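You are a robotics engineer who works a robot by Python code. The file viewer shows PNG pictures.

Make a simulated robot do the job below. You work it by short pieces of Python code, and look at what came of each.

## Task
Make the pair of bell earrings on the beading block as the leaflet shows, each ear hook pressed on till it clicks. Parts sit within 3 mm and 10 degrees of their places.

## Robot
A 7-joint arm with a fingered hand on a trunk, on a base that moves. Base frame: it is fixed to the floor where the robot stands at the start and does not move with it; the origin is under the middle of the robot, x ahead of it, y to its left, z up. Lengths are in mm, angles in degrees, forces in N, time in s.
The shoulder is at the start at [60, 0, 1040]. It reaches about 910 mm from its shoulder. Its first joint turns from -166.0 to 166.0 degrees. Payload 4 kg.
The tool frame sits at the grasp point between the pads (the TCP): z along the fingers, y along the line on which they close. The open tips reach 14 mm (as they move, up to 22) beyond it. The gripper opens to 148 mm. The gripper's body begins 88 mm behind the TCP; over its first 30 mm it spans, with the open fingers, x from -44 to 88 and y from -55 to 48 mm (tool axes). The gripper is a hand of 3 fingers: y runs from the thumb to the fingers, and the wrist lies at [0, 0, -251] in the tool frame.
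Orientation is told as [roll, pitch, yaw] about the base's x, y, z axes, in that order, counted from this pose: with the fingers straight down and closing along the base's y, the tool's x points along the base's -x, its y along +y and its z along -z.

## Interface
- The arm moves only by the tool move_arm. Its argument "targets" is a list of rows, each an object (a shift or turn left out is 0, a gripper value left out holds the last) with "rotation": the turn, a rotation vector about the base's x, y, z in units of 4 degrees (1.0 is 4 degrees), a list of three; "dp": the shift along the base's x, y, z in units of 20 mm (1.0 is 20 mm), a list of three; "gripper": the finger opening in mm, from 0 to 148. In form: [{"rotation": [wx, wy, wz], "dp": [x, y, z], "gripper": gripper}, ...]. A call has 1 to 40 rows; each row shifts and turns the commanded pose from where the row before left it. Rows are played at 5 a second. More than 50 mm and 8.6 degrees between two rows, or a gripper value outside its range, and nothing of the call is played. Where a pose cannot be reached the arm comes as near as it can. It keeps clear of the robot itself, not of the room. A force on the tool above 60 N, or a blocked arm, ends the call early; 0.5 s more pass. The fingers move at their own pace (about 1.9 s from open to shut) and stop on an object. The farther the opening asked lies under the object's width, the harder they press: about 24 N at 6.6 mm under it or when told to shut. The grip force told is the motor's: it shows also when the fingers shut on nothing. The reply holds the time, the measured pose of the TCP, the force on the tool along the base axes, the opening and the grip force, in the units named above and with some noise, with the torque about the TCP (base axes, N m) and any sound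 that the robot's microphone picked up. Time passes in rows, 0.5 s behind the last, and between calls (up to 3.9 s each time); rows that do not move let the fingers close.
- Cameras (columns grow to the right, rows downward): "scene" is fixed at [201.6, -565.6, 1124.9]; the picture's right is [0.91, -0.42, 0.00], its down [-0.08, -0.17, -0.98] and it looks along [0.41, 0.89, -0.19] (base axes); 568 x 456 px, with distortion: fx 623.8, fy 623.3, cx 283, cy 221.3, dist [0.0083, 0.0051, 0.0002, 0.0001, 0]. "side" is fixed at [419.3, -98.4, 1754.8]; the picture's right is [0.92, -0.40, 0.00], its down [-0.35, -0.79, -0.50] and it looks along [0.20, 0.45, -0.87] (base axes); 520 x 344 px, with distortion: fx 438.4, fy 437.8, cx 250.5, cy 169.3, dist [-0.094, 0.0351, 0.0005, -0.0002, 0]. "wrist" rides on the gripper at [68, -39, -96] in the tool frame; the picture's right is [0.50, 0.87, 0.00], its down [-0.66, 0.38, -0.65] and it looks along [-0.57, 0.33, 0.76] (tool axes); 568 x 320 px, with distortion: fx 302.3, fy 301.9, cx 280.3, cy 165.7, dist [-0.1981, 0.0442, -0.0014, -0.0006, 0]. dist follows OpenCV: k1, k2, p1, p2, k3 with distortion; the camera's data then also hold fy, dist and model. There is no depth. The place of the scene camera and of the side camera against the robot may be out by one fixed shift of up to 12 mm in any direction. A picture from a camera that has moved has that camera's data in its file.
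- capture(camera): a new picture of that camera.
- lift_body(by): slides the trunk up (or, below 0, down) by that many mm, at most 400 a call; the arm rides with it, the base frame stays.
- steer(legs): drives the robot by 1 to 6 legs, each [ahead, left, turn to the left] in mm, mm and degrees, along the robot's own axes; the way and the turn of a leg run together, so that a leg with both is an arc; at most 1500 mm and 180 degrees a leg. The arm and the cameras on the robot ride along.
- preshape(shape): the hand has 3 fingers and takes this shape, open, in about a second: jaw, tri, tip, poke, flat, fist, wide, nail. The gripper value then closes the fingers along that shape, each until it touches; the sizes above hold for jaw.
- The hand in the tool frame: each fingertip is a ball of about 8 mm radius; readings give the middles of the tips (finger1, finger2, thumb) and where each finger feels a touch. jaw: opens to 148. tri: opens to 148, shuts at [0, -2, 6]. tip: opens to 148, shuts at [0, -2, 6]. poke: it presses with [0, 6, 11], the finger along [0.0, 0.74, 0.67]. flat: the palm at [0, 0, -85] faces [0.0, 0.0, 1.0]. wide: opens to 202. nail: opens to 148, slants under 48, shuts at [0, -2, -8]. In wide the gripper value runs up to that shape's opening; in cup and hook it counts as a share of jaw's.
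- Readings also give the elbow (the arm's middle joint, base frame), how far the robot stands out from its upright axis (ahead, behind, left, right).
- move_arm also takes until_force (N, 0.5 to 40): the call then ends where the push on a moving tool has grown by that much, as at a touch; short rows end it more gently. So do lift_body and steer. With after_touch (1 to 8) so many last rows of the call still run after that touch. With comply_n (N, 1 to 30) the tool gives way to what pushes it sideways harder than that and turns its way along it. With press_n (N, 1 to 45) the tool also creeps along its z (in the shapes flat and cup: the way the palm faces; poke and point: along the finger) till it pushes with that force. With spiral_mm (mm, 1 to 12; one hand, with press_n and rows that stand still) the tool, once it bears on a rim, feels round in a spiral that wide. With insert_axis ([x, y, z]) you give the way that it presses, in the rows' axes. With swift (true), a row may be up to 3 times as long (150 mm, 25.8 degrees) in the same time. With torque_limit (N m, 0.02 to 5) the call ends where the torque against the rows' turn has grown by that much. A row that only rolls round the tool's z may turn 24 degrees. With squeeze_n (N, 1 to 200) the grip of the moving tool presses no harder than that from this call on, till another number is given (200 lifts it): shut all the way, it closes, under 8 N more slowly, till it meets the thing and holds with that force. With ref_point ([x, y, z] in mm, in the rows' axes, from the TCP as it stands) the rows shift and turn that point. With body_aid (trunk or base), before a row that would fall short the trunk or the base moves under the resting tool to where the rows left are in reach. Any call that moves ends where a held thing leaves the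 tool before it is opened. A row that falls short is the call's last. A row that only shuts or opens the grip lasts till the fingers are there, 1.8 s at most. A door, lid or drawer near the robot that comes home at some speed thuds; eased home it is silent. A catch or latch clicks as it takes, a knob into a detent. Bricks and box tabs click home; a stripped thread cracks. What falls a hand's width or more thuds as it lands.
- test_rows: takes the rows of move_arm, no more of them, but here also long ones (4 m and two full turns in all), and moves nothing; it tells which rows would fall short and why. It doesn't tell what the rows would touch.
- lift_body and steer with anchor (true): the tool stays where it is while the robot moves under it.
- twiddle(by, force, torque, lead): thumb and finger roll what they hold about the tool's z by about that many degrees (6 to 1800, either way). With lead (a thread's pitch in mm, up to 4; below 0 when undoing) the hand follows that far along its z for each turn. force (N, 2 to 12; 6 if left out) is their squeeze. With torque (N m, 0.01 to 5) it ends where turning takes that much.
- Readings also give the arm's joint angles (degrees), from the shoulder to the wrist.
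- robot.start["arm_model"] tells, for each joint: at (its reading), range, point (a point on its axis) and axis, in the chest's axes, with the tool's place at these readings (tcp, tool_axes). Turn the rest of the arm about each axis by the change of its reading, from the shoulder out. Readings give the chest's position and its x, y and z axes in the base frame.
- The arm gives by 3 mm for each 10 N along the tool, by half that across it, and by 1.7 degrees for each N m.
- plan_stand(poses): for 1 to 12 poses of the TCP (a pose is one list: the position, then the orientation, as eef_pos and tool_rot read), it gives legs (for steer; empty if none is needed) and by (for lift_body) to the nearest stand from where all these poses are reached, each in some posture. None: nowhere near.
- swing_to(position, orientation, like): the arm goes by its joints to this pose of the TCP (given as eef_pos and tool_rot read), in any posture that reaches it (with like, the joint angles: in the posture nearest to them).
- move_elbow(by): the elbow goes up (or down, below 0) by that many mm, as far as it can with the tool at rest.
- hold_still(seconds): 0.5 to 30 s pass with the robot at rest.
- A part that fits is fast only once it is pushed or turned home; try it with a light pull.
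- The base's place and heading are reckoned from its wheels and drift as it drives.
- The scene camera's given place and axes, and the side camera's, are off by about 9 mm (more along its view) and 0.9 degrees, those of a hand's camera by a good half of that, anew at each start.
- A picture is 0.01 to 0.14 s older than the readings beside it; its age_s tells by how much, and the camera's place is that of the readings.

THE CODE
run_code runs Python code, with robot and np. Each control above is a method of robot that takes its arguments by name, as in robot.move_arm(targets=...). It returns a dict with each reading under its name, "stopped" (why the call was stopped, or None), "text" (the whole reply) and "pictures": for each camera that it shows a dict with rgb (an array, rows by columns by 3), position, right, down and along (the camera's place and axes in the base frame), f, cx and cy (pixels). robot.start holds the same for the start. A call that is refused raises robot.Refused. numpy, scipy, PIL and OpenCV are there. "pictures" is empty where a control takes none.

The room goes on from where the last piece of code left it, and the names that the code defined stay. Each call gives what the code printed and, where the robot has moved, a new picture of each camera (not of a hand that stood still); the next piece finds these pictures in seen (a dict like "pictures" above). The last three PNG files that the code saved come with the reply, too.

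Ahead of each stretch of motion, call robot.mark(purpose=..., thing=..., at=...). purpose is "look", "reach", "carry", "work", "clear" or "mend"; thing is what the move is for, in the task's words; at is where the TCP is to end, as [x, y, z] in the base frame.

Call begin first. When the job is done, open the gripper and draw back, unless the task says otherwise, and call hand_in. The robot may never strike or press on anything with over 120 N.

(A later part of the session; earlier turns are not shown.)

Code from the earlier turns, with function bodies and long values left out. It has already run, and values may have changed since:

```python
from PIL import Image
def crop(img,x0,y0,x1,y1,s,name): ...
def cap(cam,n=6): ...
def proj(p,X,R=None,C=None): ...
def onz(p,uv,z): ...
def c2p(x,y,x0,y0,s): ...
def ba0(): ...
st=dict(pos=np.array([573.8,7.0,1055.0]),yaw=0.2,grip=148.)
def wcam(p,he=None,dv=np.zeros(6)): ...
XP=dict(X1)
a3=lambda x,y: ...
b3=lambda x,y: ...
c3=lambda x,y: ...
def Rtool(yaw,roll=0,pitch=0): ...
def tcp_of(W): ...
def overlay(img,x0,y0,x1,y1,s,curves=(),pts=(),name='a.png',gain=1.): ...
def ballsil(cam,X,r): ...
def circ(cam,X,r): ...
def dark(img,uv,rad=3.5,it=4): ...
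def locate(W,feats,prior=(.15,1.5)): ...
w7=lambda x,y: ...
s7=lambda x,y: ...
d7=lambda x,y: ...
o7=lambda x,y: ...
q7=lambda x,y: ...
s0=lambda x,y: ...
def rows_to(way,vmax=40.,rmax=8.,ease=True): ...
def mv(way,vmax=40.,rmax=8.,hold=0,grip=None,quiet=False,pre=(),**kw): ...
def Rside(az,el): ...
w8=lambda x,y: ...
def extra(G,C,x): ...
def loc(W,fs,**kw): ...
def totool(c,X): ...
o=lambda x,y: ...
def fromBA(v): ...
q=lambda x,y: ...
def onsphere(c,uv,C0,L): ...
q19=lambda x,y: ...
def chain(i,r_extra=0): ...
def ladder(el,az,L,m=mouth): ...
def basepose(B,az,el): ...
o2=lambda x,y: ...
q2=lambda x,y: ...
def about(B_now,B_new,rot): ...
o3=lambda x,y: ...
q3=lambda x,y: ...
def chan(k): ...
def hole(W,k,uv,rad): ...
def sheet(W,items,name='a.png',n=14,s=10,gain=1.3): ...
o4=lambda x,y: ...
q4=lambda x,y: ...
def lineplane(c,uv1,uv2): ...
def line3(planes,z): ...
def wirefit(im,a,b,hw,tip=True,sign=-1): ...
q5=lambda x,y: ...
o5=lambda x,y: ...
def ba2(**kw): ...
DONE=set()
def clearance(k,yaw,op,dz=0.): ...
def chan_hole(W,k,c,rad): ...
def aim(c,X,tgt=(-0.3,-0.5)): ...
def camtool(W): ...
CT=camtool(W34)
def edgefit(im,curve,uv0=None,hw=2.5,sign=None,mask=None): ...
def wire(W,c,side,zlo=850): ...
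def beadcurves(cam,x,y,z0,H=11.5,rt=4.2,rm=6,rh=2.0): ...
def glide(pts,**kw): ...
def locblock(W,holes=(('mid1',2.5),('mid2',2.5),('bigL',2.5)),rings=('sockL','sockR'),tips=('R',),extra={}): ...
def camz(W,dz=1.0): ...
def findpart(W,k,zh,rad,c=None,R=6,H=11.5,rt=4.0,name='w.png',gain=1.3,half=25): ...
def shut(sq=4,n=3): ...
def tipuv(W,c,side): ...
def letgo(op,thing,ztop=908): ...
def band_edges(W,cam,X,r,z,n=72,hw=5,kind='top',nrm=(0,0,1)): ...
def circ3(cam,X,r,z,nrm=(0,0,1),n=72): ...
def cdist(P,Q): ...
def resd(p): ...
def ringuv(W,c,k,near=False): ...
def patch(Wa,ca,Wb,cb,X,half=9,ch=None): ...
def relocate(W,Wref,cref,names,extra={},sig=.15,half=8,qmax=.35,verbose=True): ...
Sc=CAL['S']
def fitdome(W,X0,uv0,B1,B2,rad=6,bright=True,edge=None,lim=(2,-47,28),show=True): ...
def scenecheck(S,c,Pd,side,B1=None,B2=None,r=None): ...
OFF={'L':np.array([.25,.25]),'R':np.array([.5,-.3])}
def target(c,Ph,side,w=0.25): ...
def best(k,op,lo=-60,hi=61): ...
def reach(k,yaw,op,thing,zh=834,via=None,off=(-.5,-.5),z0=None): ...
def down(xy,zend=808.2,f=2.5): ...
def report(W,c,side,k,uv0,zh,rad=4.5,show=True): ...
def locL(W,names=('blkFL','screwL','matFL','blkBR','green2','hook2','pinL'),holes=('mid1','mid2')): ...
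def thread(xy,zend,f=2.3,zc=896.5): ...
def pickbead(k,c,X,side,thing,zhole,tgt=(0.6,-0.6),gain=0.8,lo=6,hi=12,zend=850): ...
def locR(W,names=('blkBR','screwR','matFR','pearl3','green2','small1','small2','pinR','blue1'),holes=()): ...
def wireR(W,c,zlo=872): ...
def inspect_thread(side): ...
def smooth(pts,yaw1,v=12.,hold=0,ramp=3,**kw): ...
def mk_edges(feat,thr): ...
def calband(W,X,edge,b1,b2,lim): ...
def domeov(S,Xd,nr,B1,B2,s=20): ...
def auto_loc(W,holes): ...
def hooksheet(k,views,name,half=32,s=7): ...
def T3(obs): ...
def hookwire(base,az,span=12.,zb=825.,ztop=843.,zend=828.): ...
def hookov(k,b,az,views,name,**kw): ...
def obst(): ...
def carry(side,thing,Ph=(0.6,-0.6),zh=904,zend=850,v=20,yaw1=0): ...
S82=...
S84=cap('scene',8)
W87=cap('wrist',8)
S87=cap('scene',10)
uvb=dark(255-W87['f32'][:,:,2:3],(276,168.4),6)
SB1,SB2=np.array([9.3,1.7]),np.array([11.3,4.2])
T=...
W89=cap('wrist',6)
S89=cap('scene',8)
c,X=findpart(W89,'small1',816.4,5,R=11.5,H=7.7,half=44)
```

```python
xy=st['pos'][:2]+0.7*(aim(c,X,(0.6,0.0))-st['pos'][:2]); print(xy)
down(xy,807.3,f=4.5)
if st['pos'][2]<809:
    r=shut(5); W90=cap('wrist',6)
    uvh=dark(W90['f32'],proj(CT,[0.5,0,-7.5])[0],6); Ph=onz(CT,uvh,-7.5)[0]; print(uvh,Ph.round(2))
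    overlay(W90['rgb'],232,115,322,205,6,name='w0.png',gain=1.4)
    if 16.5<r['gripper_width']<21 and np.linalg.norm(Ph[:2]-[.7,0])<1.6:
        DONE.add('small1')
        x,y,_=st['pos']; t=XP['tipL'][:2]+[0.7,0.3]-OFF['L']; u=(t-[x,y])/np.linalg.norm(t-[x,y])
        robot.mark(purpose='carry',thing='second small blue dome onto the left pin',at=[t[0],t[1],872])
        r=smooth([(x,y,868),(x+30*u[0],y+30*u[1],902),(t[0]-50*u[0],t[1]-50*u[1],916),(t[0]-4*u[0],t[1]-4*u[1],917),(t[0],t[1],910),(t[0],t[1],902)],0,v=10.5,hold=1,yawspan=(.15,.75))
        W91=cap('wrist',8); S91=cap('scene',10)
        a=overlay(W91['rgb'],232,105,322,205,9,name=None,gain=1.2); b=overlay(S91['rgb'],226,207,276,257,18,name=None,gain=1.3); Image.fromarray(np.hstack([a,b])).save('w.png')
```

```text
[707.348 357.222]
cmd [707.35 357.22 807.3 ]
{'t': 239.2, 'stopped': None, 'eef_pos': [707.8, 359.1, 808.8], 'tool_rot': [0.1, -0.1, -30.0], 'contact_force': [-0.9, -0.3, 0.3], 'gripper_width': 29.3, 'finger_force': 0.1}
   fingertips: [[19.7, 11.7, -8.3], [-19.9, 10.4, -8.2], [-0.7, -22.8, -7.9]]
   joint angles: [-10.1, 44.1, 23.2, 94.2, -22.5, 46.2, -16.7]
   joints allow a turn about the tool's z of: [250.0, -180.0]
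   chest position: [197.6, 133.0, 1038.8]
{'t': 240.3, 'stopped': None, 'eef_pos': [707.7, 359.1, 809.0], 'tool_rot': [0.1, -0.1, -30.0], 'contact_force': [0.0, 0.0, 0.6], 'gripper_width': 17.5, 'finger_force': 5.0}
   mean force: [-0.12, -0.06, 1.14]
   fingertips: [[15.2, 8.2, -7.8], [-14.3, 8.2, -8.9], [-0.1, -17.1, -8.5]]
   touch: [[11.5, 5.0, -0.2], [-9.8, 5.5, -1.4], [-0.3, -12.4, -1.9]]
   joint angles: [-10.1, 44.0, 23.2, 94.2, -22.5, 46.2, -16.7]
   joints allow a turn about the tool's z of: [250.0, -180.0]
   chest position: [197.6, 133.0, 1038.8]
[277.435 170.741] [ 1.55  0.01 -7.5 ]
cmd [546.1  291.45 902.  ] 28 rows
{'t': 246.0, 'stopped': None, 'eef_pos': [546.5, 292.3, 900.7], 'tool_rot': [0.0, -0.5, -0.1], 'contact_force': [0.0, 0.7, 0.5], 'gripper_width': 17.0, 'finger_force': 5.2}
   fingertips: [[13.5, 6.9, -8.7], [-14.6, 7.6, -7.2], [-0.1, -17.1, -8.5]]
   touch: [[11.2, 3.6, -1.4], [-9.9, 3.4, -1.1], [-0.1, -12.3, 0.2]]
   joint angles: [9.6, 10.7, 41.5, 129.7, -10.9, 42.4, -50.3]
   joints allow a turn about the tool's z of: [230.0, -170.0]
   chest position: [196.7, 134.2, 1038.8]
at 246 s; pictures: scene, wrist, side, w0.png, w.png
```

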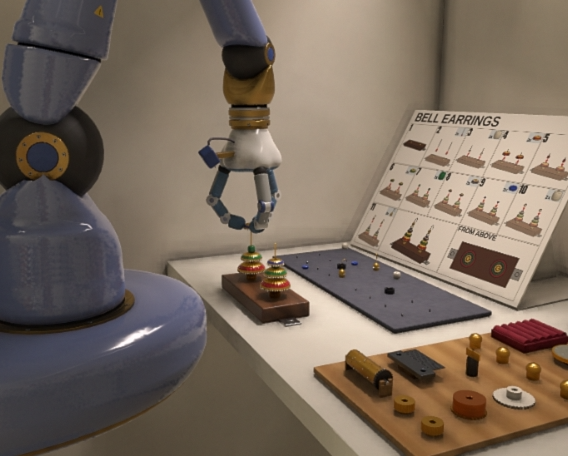

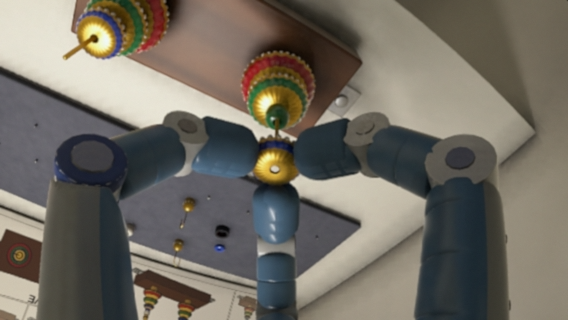

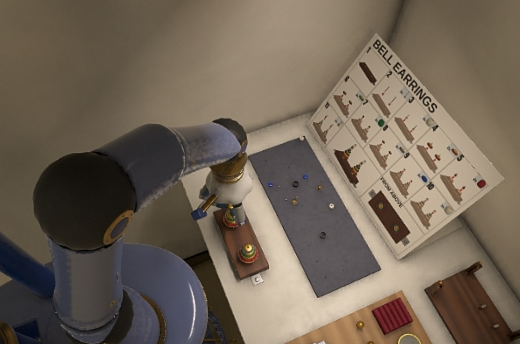

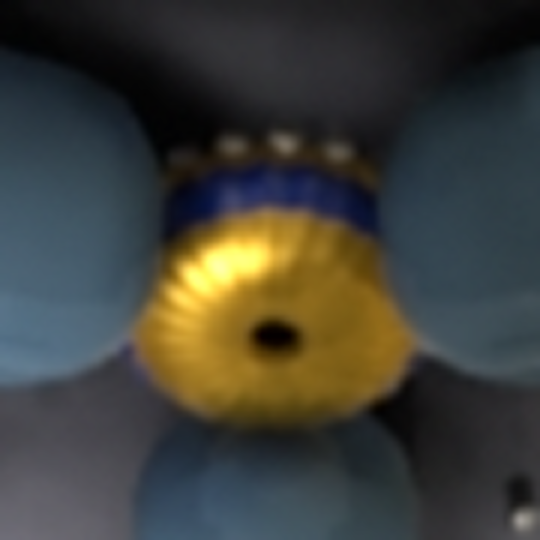

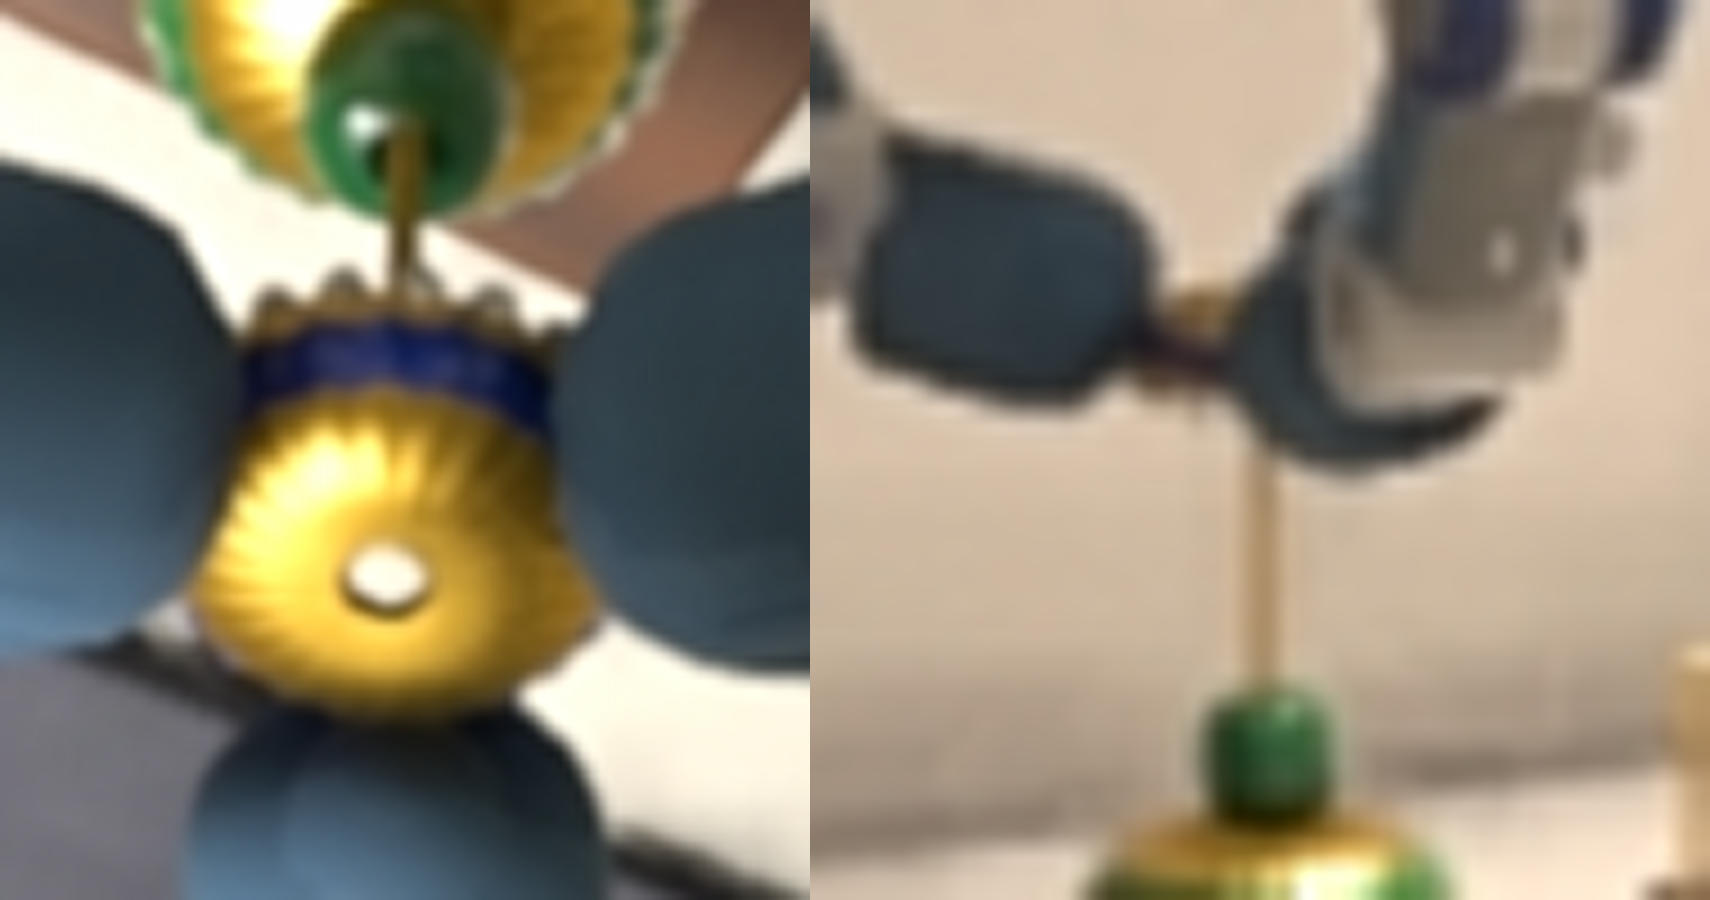

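```python
print(st['r']['text'])
c=locL(W91,names=('blkFL','screwL','matFL','hook2','pinL','hook1','blue2'),holes=()); print({k:v.tolist() for k,v in c['res'].items()},c['tcp']-st['pos'],tcp_of(W91)[0]-st['pos'])
uvb=dark(255-W91['f32'][:,:,2:3],(274.5,168.7),6); print(uvb)
T=[domeov(S87,np.array([544.55,201.0,909.2]),(0,0,-1),SB1,SB2)]
for z in (907.5,908.5,909.5):
    Xw=onz(c,uvb,z)[0]; print(z,(XP['tipL']-Xw)[:2].round(2),totool(c,Xw).round(2)); T.append(domeov(S91,Xw,(0,0,-1),SB1,SB2))
Image.fromarray(np.vstack([np.hstack(T[:2]),np.hstack(T[2:])])).save('s.png')
print(wirefit(S89['f32'][:,:,2],(250.7,243),(250.6,230),2.0),proj(Sc,XP['tipL']))
print(wirefit(W91['f32'][:,:,2],(276.7,123),(276.2,137),3.0,tip=False),proj(c,[XP['tipL']-[0,0,22],XP['tipL']-[0,0,12]]))
```

```text
t: 246.0
eef_pos: [546.5, 292.3, 900.7]
tool_rot: [0.0, -0.5, -0.1]
contact_force: [0.0, 0.7, 0.5]
wrist_torque: [-0.04, -0.02, -0.02]
gripper_width: 17.0
finger_force: 5.2
shape: nail
fingertips: [[13.5, 6.9, -8.7], [-14.6, 7.6, -7.2], [-0.1, -17.1, -8.5]]
touch: [[11.2, 3.6, -1.4], [-9.9, 3.4, -1.1], [-0.1, -12.3, 0.2]]
joint angles: [9.6, 10.7, 41.5, 129.7, -10.9, 42.4, -50.3]
elbow: [348.8, 140.5, 1365.1]
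joints allow a turn about the tool's z of: [230.0, -170.0]
trunk travel left (down, up): [-474.0, 116.0]
robot x, y, heading: [196.6, 133.9, 0.2]
stands out: [414.0, 339.0, 337.0, 320.0]
chest position: [196.7, 134.2, 1038.8]
chest axes: [[1.0, 0.0027, 0.0], [-0.0027, 1.0, -0.0001], [0.0, 0.0001, 1.0]]
skip hook1 0.36
{'blkFL': [-0.02, -0.04], 'screwL': [-0.01, 0.07], 'matFL': [0.13, -0.43], 'hook2': [-0.4, -0.08], 'pinL': [0.61, 0.2], 'blue2': [-0.58, 0.07]} [0.214 0.563 0.437] [ 2.129  0.844 -0.269]
[274.466 168.425]
907.5 [-0.63 -0.21] [ 0.19 -0.59 -5.07]
908.5 [0.15 0.21] [ 0.97 -1.01 -6.07]
909.5 [0.94 0.63] [ 1.74 -1.43 -7.08]
(array([250.609, 243.001]), array([250.644, 229.8  ])) [[250.48  230.192]]
(array([276.031, 122.992]), array([276.663, 137.008])) [[276.229 123.163]
 [275.827 135.321]]
at 246 s; pictures: s.png
```

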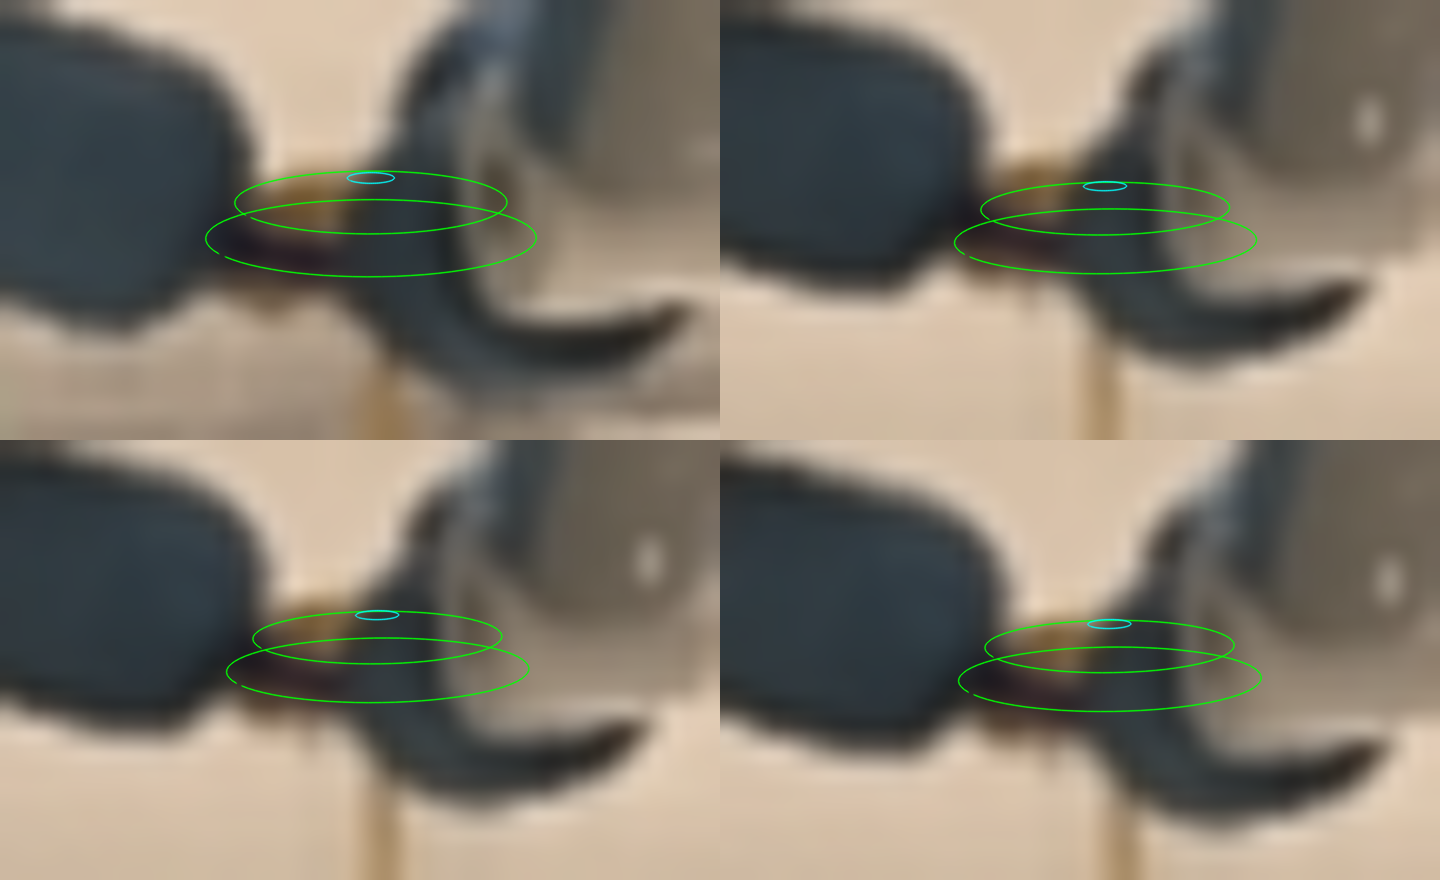

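```python
r=thread(st['pos'][:2]+[0.25,0.5],872,zc=892)
W92,S92=inspect_thread('L')
best('blue1',20); best('blue2',20)
```

```text
cmd [546.35 291.95 872.  ]
{'t': 248.6, 'stopped': None, 'eef_pos': [547.4, 294.5, 871.6], 'tool_rot': [0.0, -0.5, 0.0], 'contact_force': [0.3, 0.4, -1.4], 'gripper_width': 17.5, 'finger_force': 4.8}
   fingertips: [[13.5, 6.9, -8.7], [-14.6, 7.6, -7.2], [-0.1, -17.1, -8.5]]
   touch: [[11.0, 3.9, -1.9], [-9.6, 4.2, -0.5], [-0.3, -11.9, -0.8]]
   joint angles: [6.6, 15.3, 39.1, 131.3, -16.3, 37.4, -45.3]
   joints allow a turn about the tool's z of: [240.0, -170.0]
   chest position: [196.8, 134.2, 1038.8]
blue1 20 [(-60, -3.7, 'post6'), (-50, -1.5, 'post6'), (-40, 1.3, 'post6'), (-30, 4.3, 'post6'), (-20, 7.3, 'post6'), (-10, 9.7, 'post6'), (0, 6.0, 'post7'), (10, 2.0, 'post7'), (20, -0.8, 'post7'), (30, -2.0, 'post6'), (40, -4.1, 'post6'), (50, -4.8, 'post6'), (60, -3.7, 'post6')]
blue2 20 [(-60, -4.1, 'pinL'), (-50, -1.7, 'pinL'), (-40, 2.0, 'pinL'), (-30, 4.1, 'post8'), (-20, 3.4, 'post8'), (-10, 6.2, 'post8'), (0, 2.4, 'hook2'), (10, -3.0, 'hook2'), (20, -7.7, 'w0hook2'), (30, -7.7, 'w1hook2'), (40, -4.9, 'pinL'), (50, -5.2, 'pinL'), (60, -4.1, 'pinL')]
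at 249 s; pictures: scene, wrist, side, w.png
```

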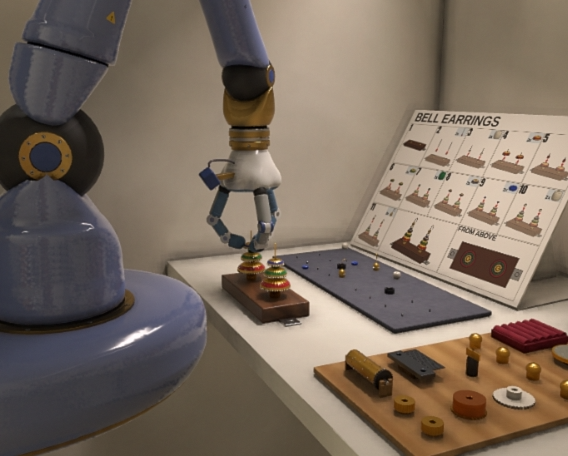

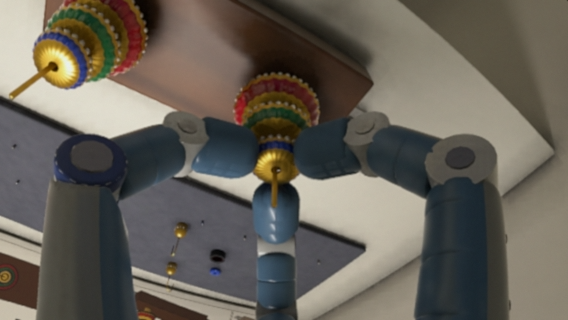

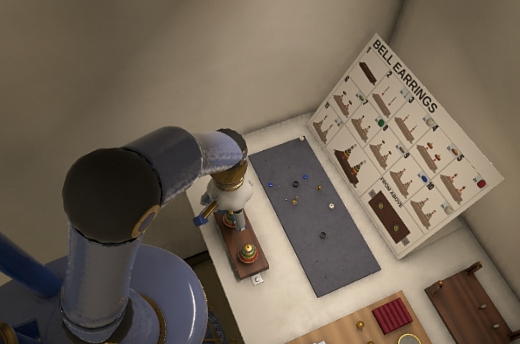

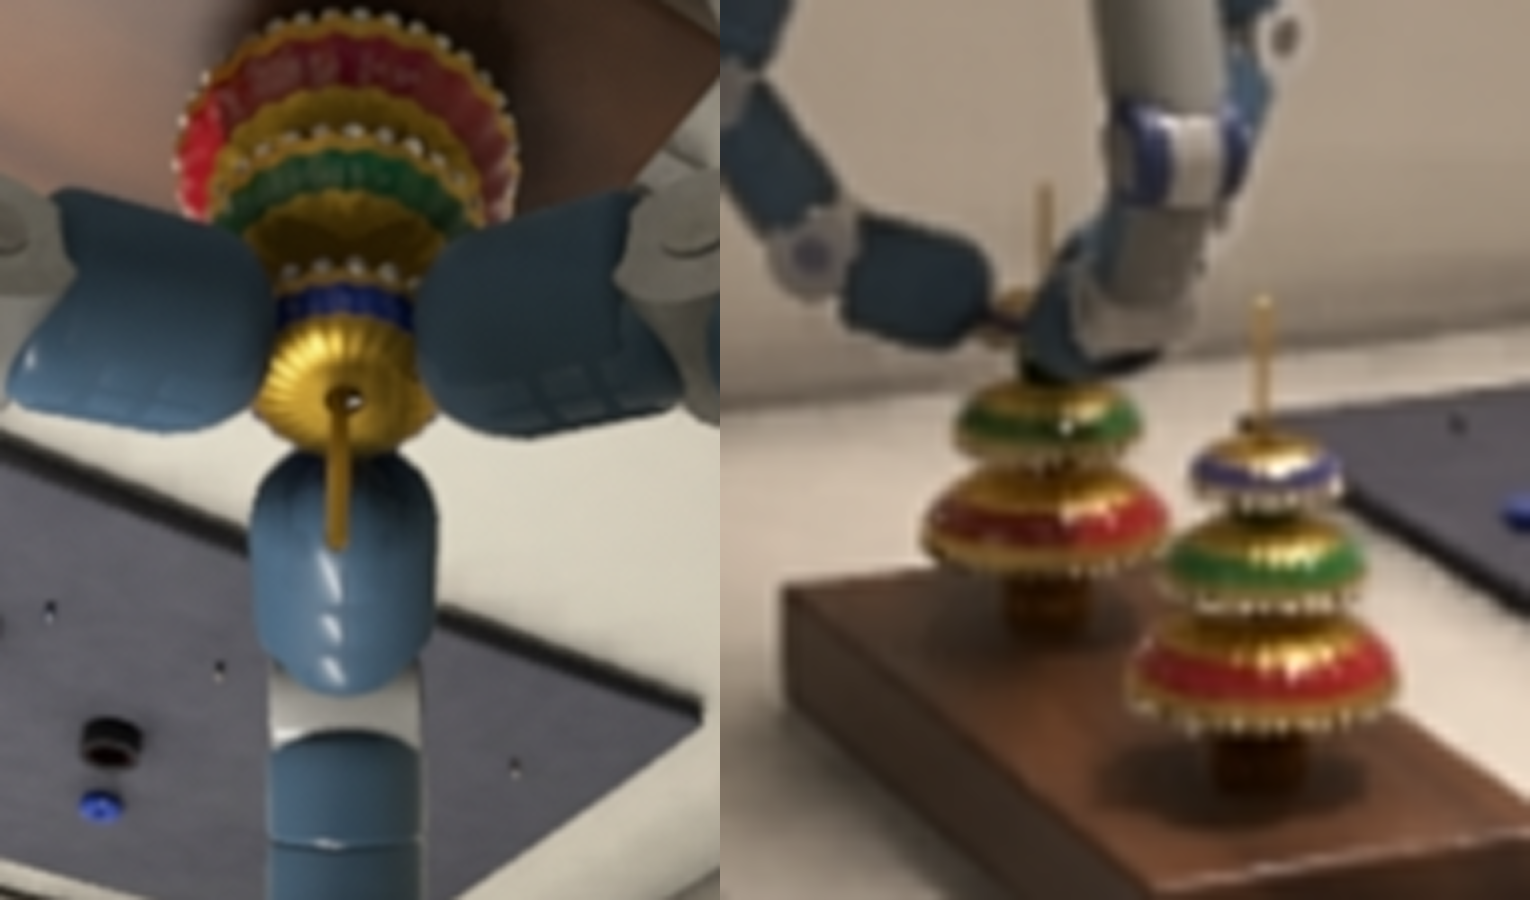

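```python
letgo(29,'second small blue dome')
r=reach('blue1',-10,20,'blue spacer',zh=826,off=(-.3,-.6))
W93=cap('wrist',6); S93=cap('scene',8)
c,X=findpart(W93,'blue1',812.7,3.2,R=5.6,H=4.5,rt=4.2)
crop(S93['rgb'],215,210,315,310,9,'s.png')
```

```text
open 27.2 [-0.9, 0.7, 0.1] []
cmd [666.16 349.67 826.  ]
{'t': 252.4, 'stopped': None, 'eef_pos': [665.8, 350.7, 825.3], 'tool_rot': [-0.1, -0.3, -10.1], 'contact_force': [1.0, 0.5, -0.3], 'gripper_width': 19.3, 'finger_force': 0.1}
   fingertips: [[15.3, 9.3, -8.0], [-15.1, 8.4, -7.9], [0.2, -17.7, -7.8]]
   joint angles: [-5.9, 38.1, 29.1, 104.1, -26.0, 44.3, -31.0]
   joints allow a turn about the tool's z of: [270.0, -170.0]
   chest position: [196.8, 134.2, 1038.8]
blue1 found [667.16 350.77 812.7 ] vs [666.46 350.27 812.7 ] tool [-0.33  0.43 14.3 ]
at 252 s; pictures: scene, wrist, side, w.png, s.png
```

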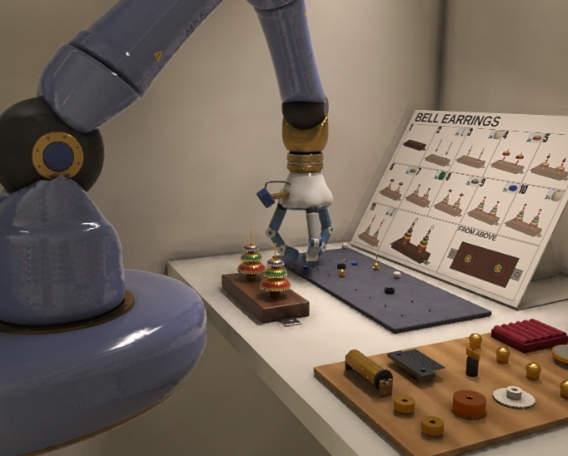

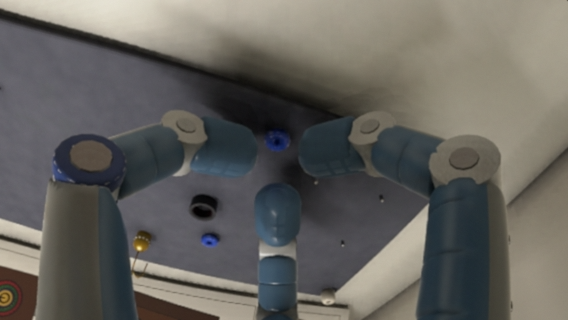

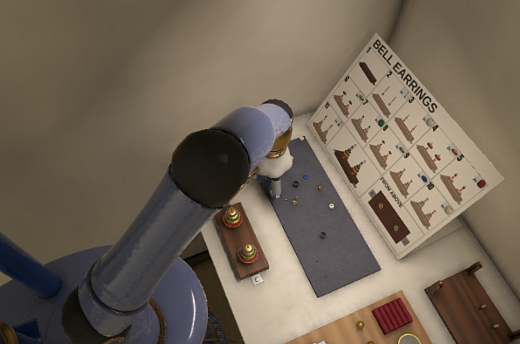

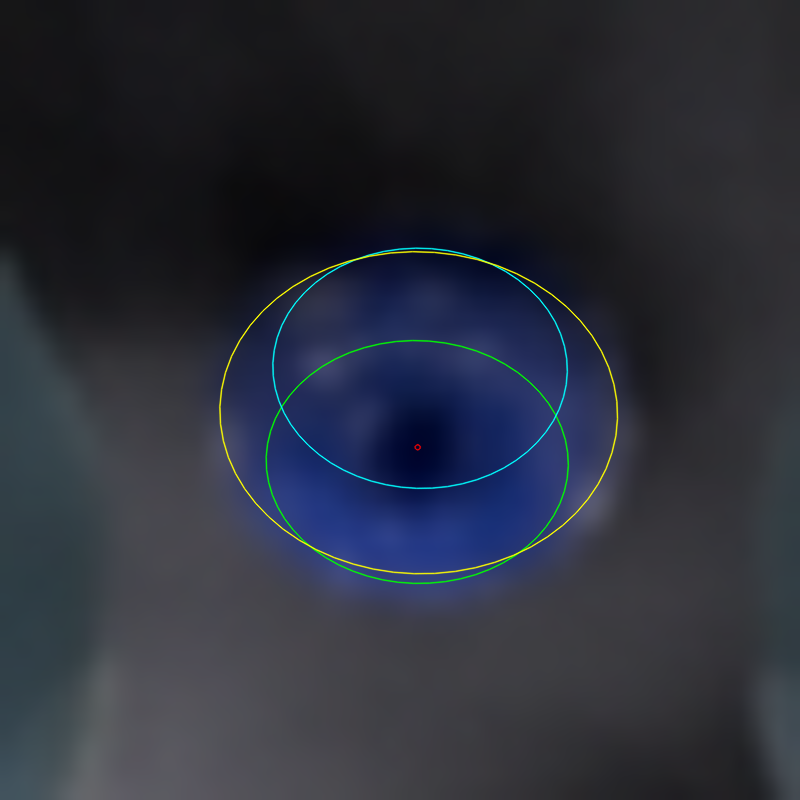

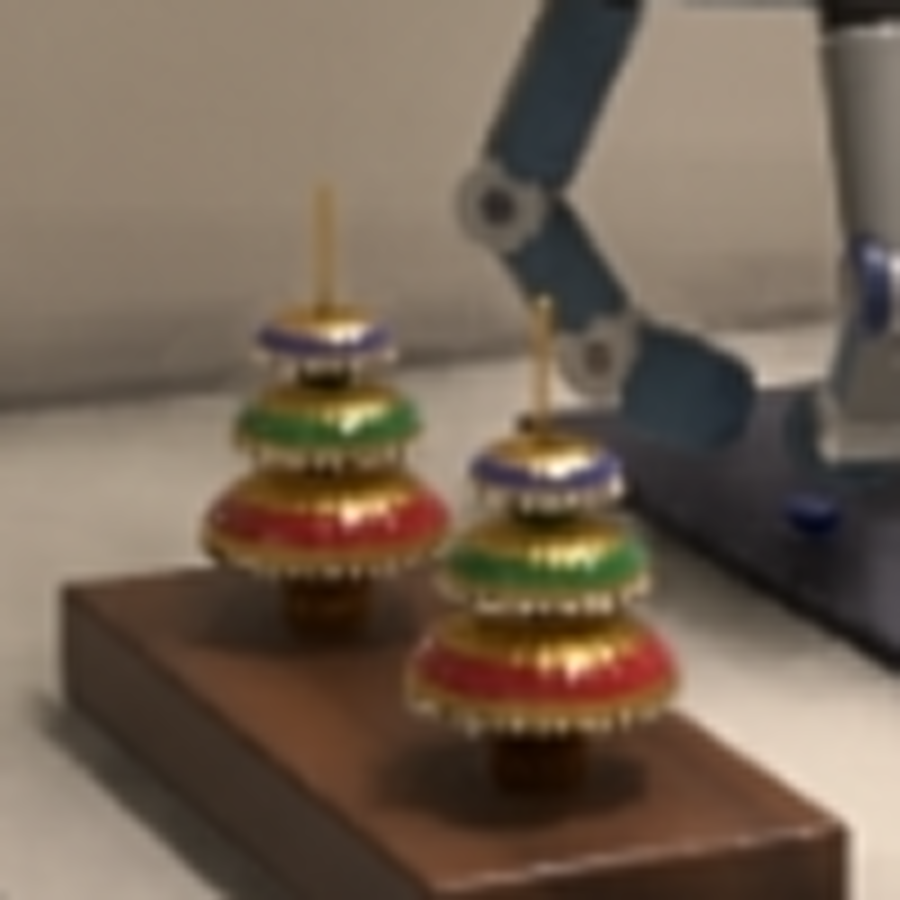

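```python
xy=st['pos'][:2]+0.7*(aim(c,X,(0.4,0.0))-st['pos'][:2]); print(xy)
down(xy,807.4,f=4)
if st['pos'][2]<809.5:
    e0=st['r']['eef_pos']
    r=robot.move_arm(targets=[dict(dp=[0,0,0],gripper=0)]*3,squeeze_n=5,press_n=3); st['grip']=0; st['r']=r; print(r['text'])
    W94=cap('wrist',6)
    overlay(W94['rgb'],232,115,322,205,9,name='w.png',gain=1.8)
```

```text
[666.781 349.828]
cmd [666.78 349.83 807.4 ]
{'t': 253.7, 'stopped': None, 'eef_pos': [666.3, 351.9, 808.5], 'tool_rot': [-0.1, -0.3, -10.1], 'contact_force': [0.1, -0.2, 2.2], 'gripper_width': 19.3, 'finger_force': 0.0}
   fingertips: [[15.5, 9.0, -8.0], [-15.1, 8.4, -7.9], [0.2, -17.7, -7.8]]
   touch: [[15.1, 9.1, 0.8], -, [-0.5, -16.2, 0.3]]
   joint angles: [-6.9, 40.2, 27.8, 104.2, -27.2, 42.2, -30.0]
   joints allow a turn about the tool's z of: [270.0, -170.0]
   chest position: [196.6, 134.1, 1038.8]
t: 255.0
eef_pos: [666.9, 351.4, 807.0]
tool_rot: [-0.2, -0.3, -10.1]
contact_force: [-0.4, 0.4, 1.4]
mean force: [-0.41, 0.01, 2.41]
wrist_torque: [0.02, -0.04, 0.03]
gripper_width: 8.1
finger_force: 4.9
shape: nail
fingertips: [[10.1, 4.8, -9.6], [-10.4, 5.7, -8.4], [1.0, -10.3, -9.6]]
touch: [[5.2, 2.4, -5.2], [-5.0, 4.5, -4.2], [-0.5, -4.9, -4.8]]
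joint angles: [-6.9, 40.2, 27.8, 104.3, -27.3, 42.1, -30.0]
elbow: [495.5, 178.2, 1276.6]
joints allow a turn about the tool's z of: [270.0, -170.0]
trunk travel left (down, up): [-474.0, 116.0]
robot x, y, heading: [196.7, 133.9, 0.2]
stands out: [534.0, 339.0, 337.0, 320.0]
chest position: [196.7, 134.2, 1038.8]
chest axes: [[1.0, 0.0027, 0.0], [-0.0027, 1.0, -0.0001], [0.0, 0.0001, 1.0]]
at 255 s; pictures: scene, wrist, side, w.png
```

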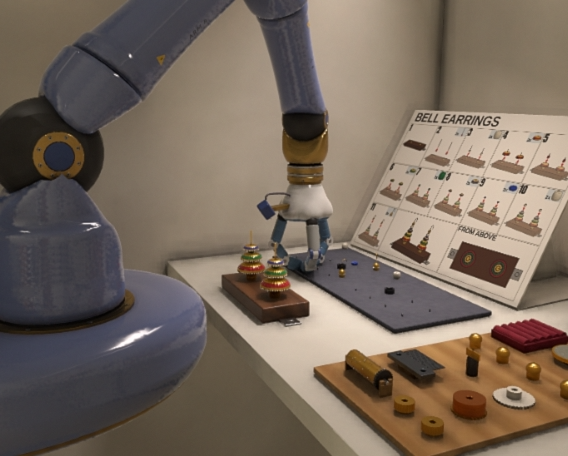

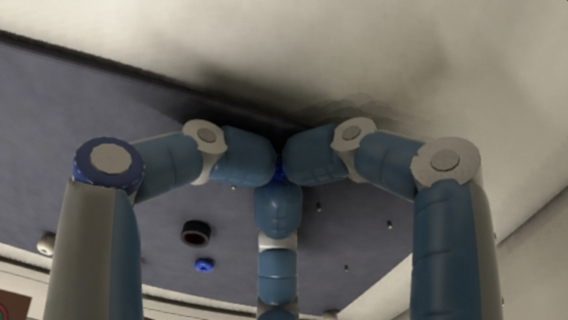

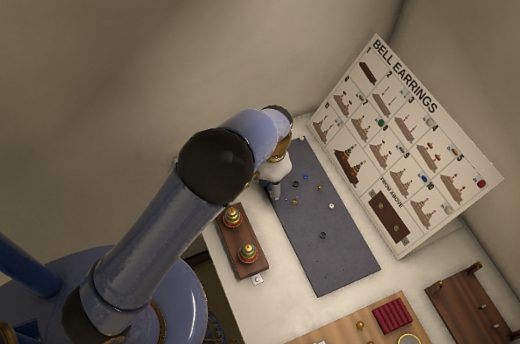

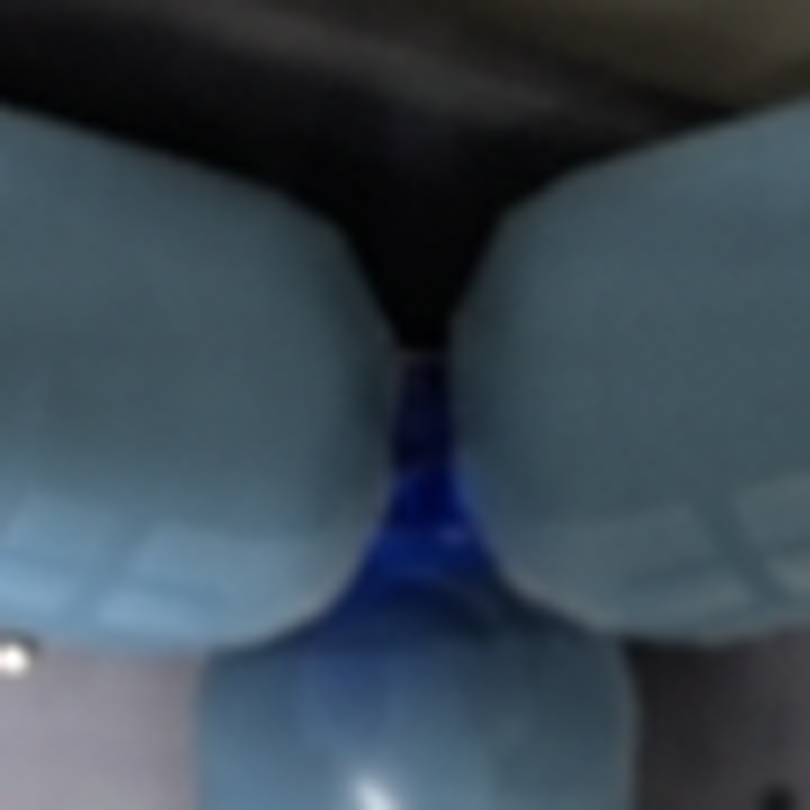

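```python
st['pos'][2]=806.7
robot.mark(purpose='carry',thing='blue spacer onto the left pin',at=[545.5,290.5,880])
x,y,_=st['pos']; r=glide([(x,y,810),(x,y,816),(x,y,823)])
W95=cap('wrist',8); S95=cap('scene',8)
a=overlay(W95['rgb'],254,135,302,195,15,name=None,gain=1.8); b=overlay(W94['rgb'],254,135,302,195,15,name=None,gain=1.8); d=overlay(S95['rgb'],285,240,330,285,20,name=None,gain=1.4)
Image.fromarray(np.hstack([b,a,d])).save('w.png')
```

```text
cmd [666.78 349.83 823.  ]
{'t': 256.0, 'stopped': None, 'eef_pos': [665.2, 350.8, 822.3], 'tool_rot': [-0.2, -0.3, -10.1], 'contact_force': [0.3, -0.7, -0.2], 'gripper_width': 7.1, 'finger_force': 4.7}
   fingertips: [[10.1, 4.8, -9.6], [-10.4, 5.7, -8.4], [1.0, -10.3, -9.6]]
   touch: [[4.7, 2.7, -3.5], [-4.6, 4.2, -2.9], [0.2, -5.3, -2.6]]
   joint angles: [-6.2, 38.4, 28.8, 104.2, -26.1, 43.9, -30.9]
   joints allow a turn about the tool's z of: [270.0, -170.0]
   chest position: [196.7, 134.2, 1038.8]
at 256 s; pictures: scene, wrist, side
```

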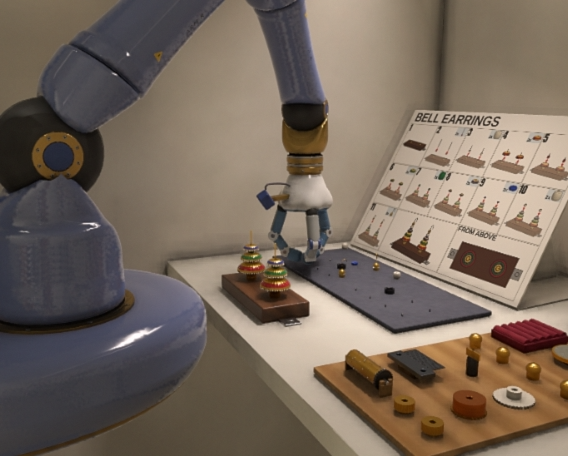

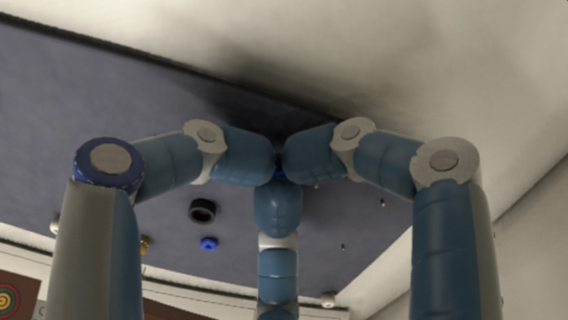

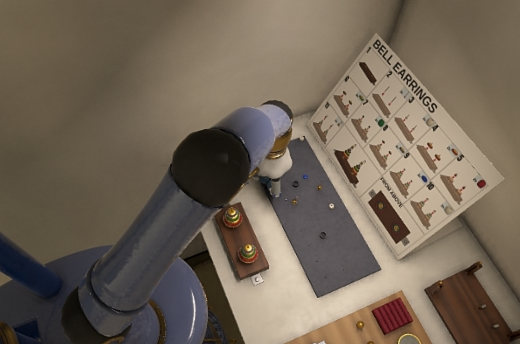

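View w.png

```text
The path w.png is not an absolute path, it should start with `/`. Maybe you meant /w.png?
```

```python
a=overlay(W95['rgb'],254,135,302,195,12,name=None,gain=1.8); b=overlay(W94['rgb'],254,135,302,195,12,name=None,gain=1.8); d=overlay(S95['rgb'],285,240,330,285,16,name=None,gain=1.4)
Image.fromarray(np.hstack([b,a,d])).save('w2.png')
```

```text
at 256 s; pictures: w2.png
```

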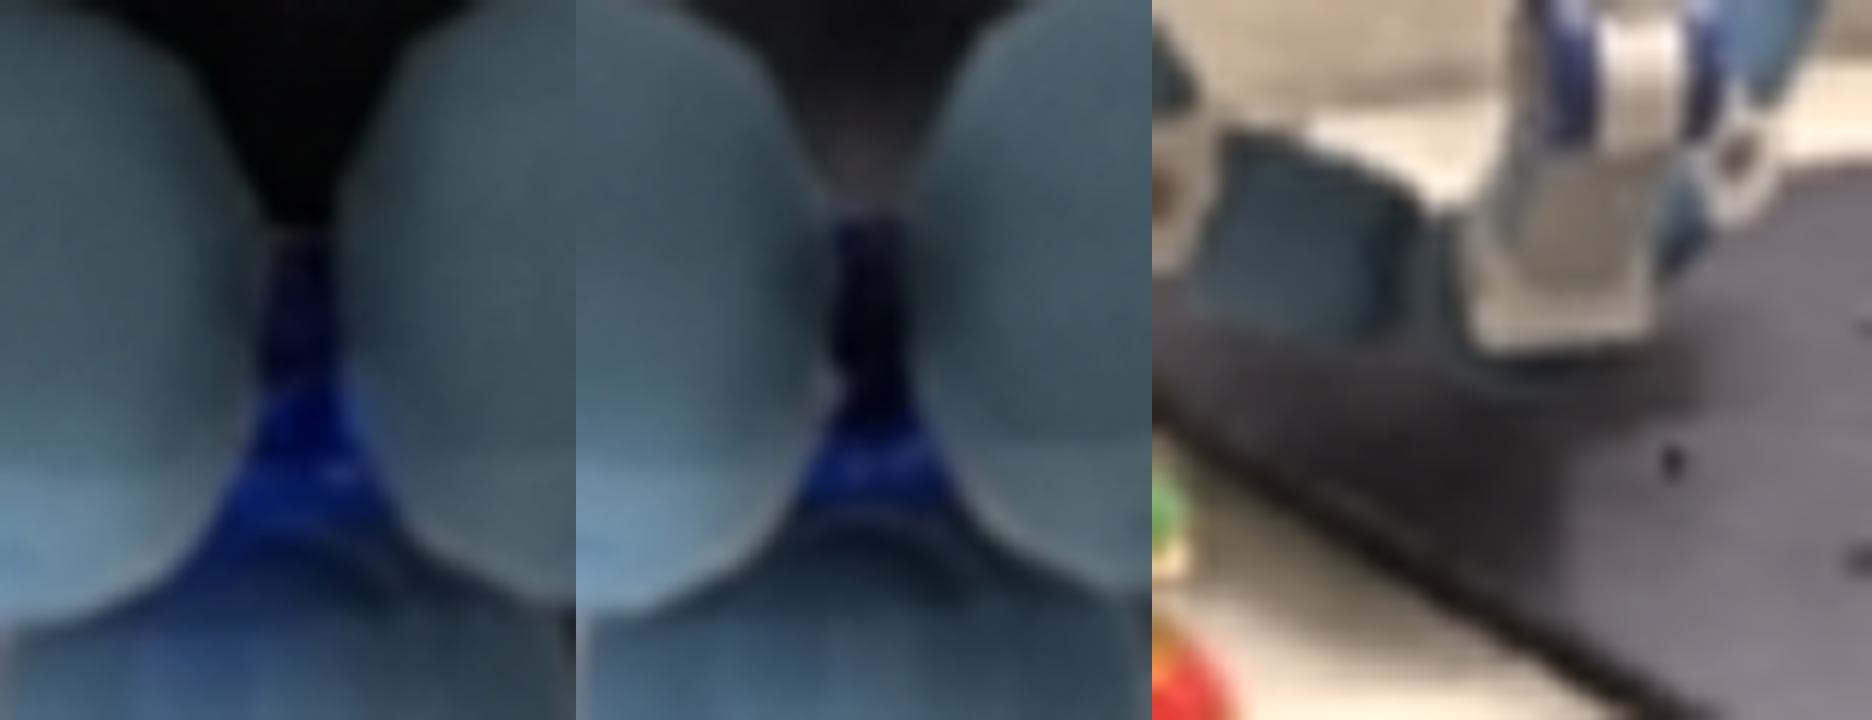

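```python
DONE.add('blue1')
x,y,_=st['pos']; t=XP['tipL'][:2]+[0.2,-1.2]-OFF['L']; u=(t-[x,y])/np.linalg.norm(t-[x,y])
r=smooth([(x,y,868),(x+25*u[0],y+25*u[1],902),(t[0]-45*u[0],t[1]-45*u[1],917),(t[0]-4*u[0],t[1]-4*u[1],918),(t[0],t[1],912),(t[0],t[1],905)],0,v=10,hold=1,yawspan=(.1,.7))
W96=cap('wrist',8); S96=cap('scene',10)
a=overlay(W96['rgb'],254,125,302,195,12,name=None,gain=1.6); b=overlay(S96['rgb'],226,207,276,257,16.8,name=None,gain=1.3); Image.fromarray(np.hstack([a,b[:840]])).save('w.png')
```

```text
cmd [545.6  289.95 905.  ] 24 rows
{'t': 261.1, 'stopped': None, 'eef_pos': [546.4, 291.0, 904.7], 'tool_rot': [-0.3, -0.2, -0.2], 'contact_force': [-0.4, 0.0, 0.0], 'gripper_width': 6.9, 'finger_force': 4.7}
   fingertips: [[10.1, 4.8, -9.6], [-9.8, 4.4, -8.8], [-0.1, -11.2, -8.8]]
   touch: [[5.6, 2.7, -2.5], [-5.5, 4.1, -2.8], [-1.5, -5.2, -3.3]]
   joint angles: [9.2, 9.8, 40.8, 129.5, -9.9, 43.4, -51.3]
   joints allow a turn about the tool's z of: [230.0, -170.0]
   chest position: [196.6, 134.2, 1038.8]
at 261 s; pictures: scene, wrist, side, w.png
```

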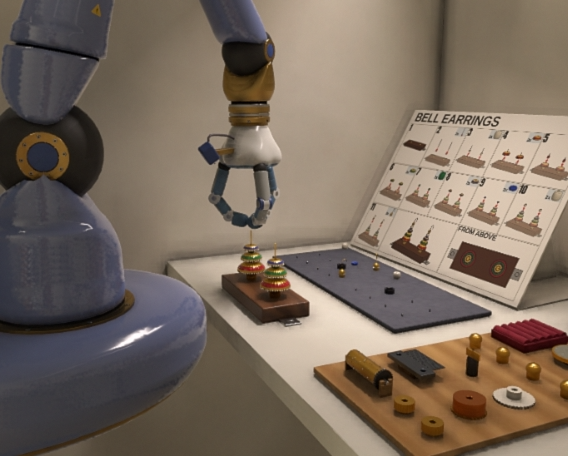

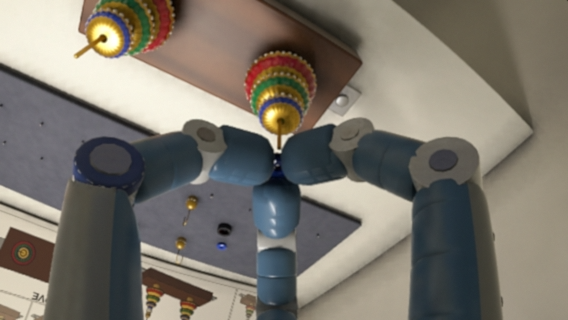

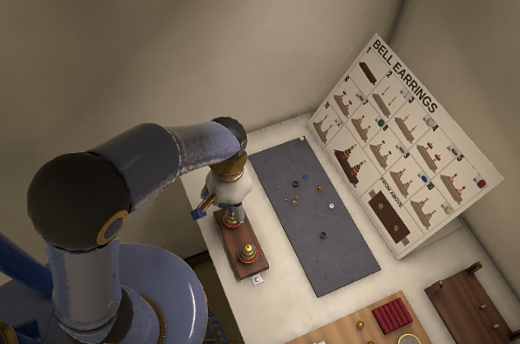

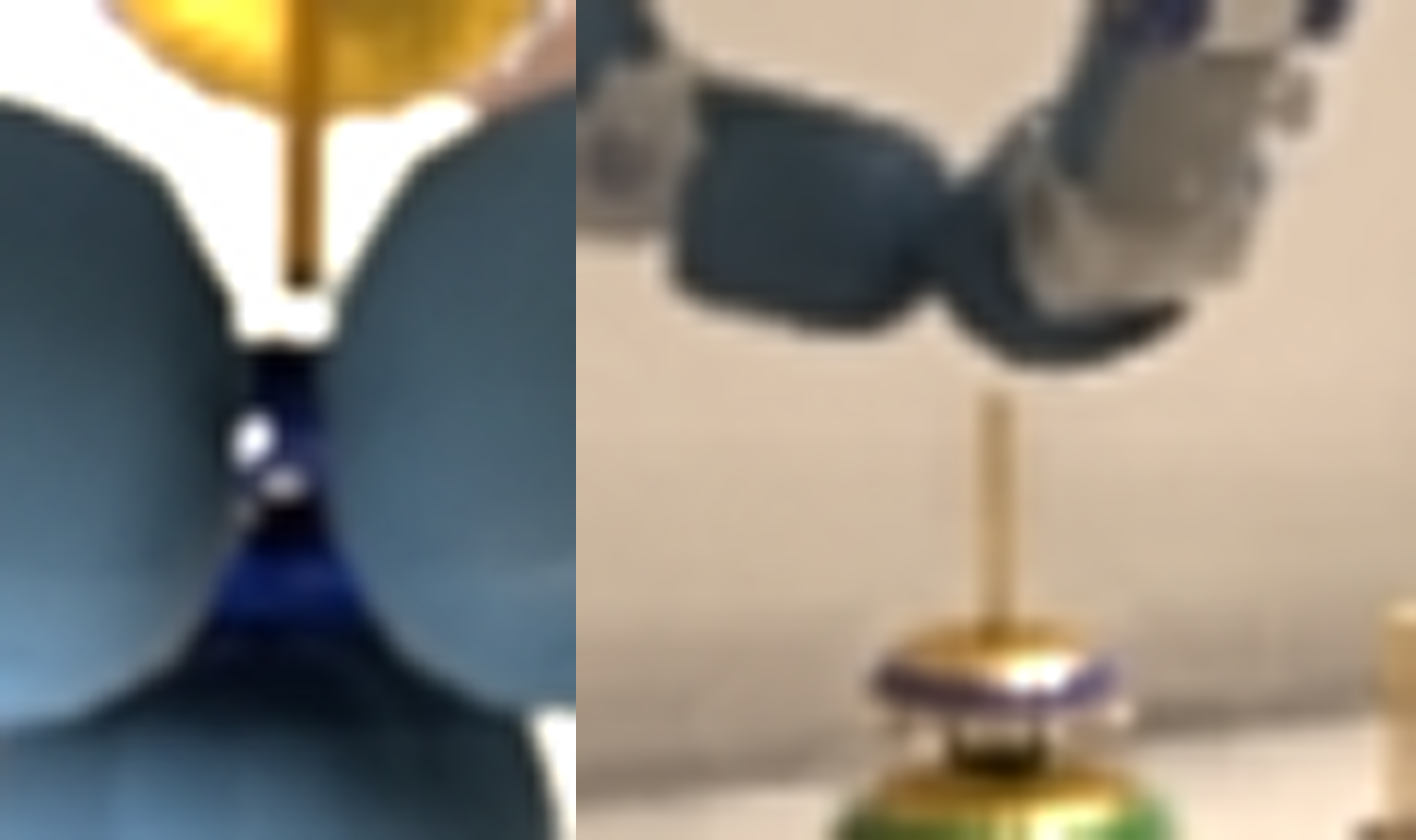

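```python
c=locL(W96,names=('blkFL','screwL','matFL','hook2','pinL','hook1','blue2'),holes=()); print({k:v.tolist() for k,v in c['res'].items()},c['tcp']-st['pos'])
ut=c2p(300,274,254,125,12); T=totool(c,XP['tipL']); print('tip model',T,proj(c,XP['tipL']),'seen',ut,onz(CT,ut,T[2]),onz(CT,ut,T[2]+.5))
us=c2p(283,483,254,125,12)
for z in (-3,-2.4,-1.8): print(z,onz(CT,us,z).round(2))
Ph=onz(CT,us,-2.4)[0]; xy=target(c,Ph,'L')
overlay(W96['rgb'],254,135,302,195,14,name='w.png',gain=1.6,curves=[(circ(CT,Ph,5.9),(0,255,0)),(circ(CT,Ph-[0,0,2.3],4.4),(255,255,0)),(circ(CT,Ph+[0,0,2.3],4.4),(0,255,255)),(proj(CT,np.array([Ph,np.r_[Ph[:2],T[2]]])),(255,0,0))])
```

```text
{'blkFL': [0.01, -0.98], 'screwL': [0.03, 0.25], 'matFL': [-0.18, 0.09], 'hook2': [0.2, -0.01], 'pinL': [0.22, -0.01], 'hook1': [-0.87, 0.06], 'blue2': [0.12, 0.01]} [-0.135  0.442  1.384]
tip model [0.069 0.845 8.581] [[277.605 148.356]] seen [278.542 147.375] [[1.002 0.704 8.581]] [[0.672 0.891 9.081]]
-3 [[ 0.77  0.27 -3.  ]]
-2.4 [[ 0.32  0.52 -2.4 ]]
-1.8 [[-0.12  0.77 -1.8 ]]
target cmd [545.78 290.52] shift [0.18 0.57] | by this view alone [0.32 0.28]
at 261 s; pictures: w.png
```

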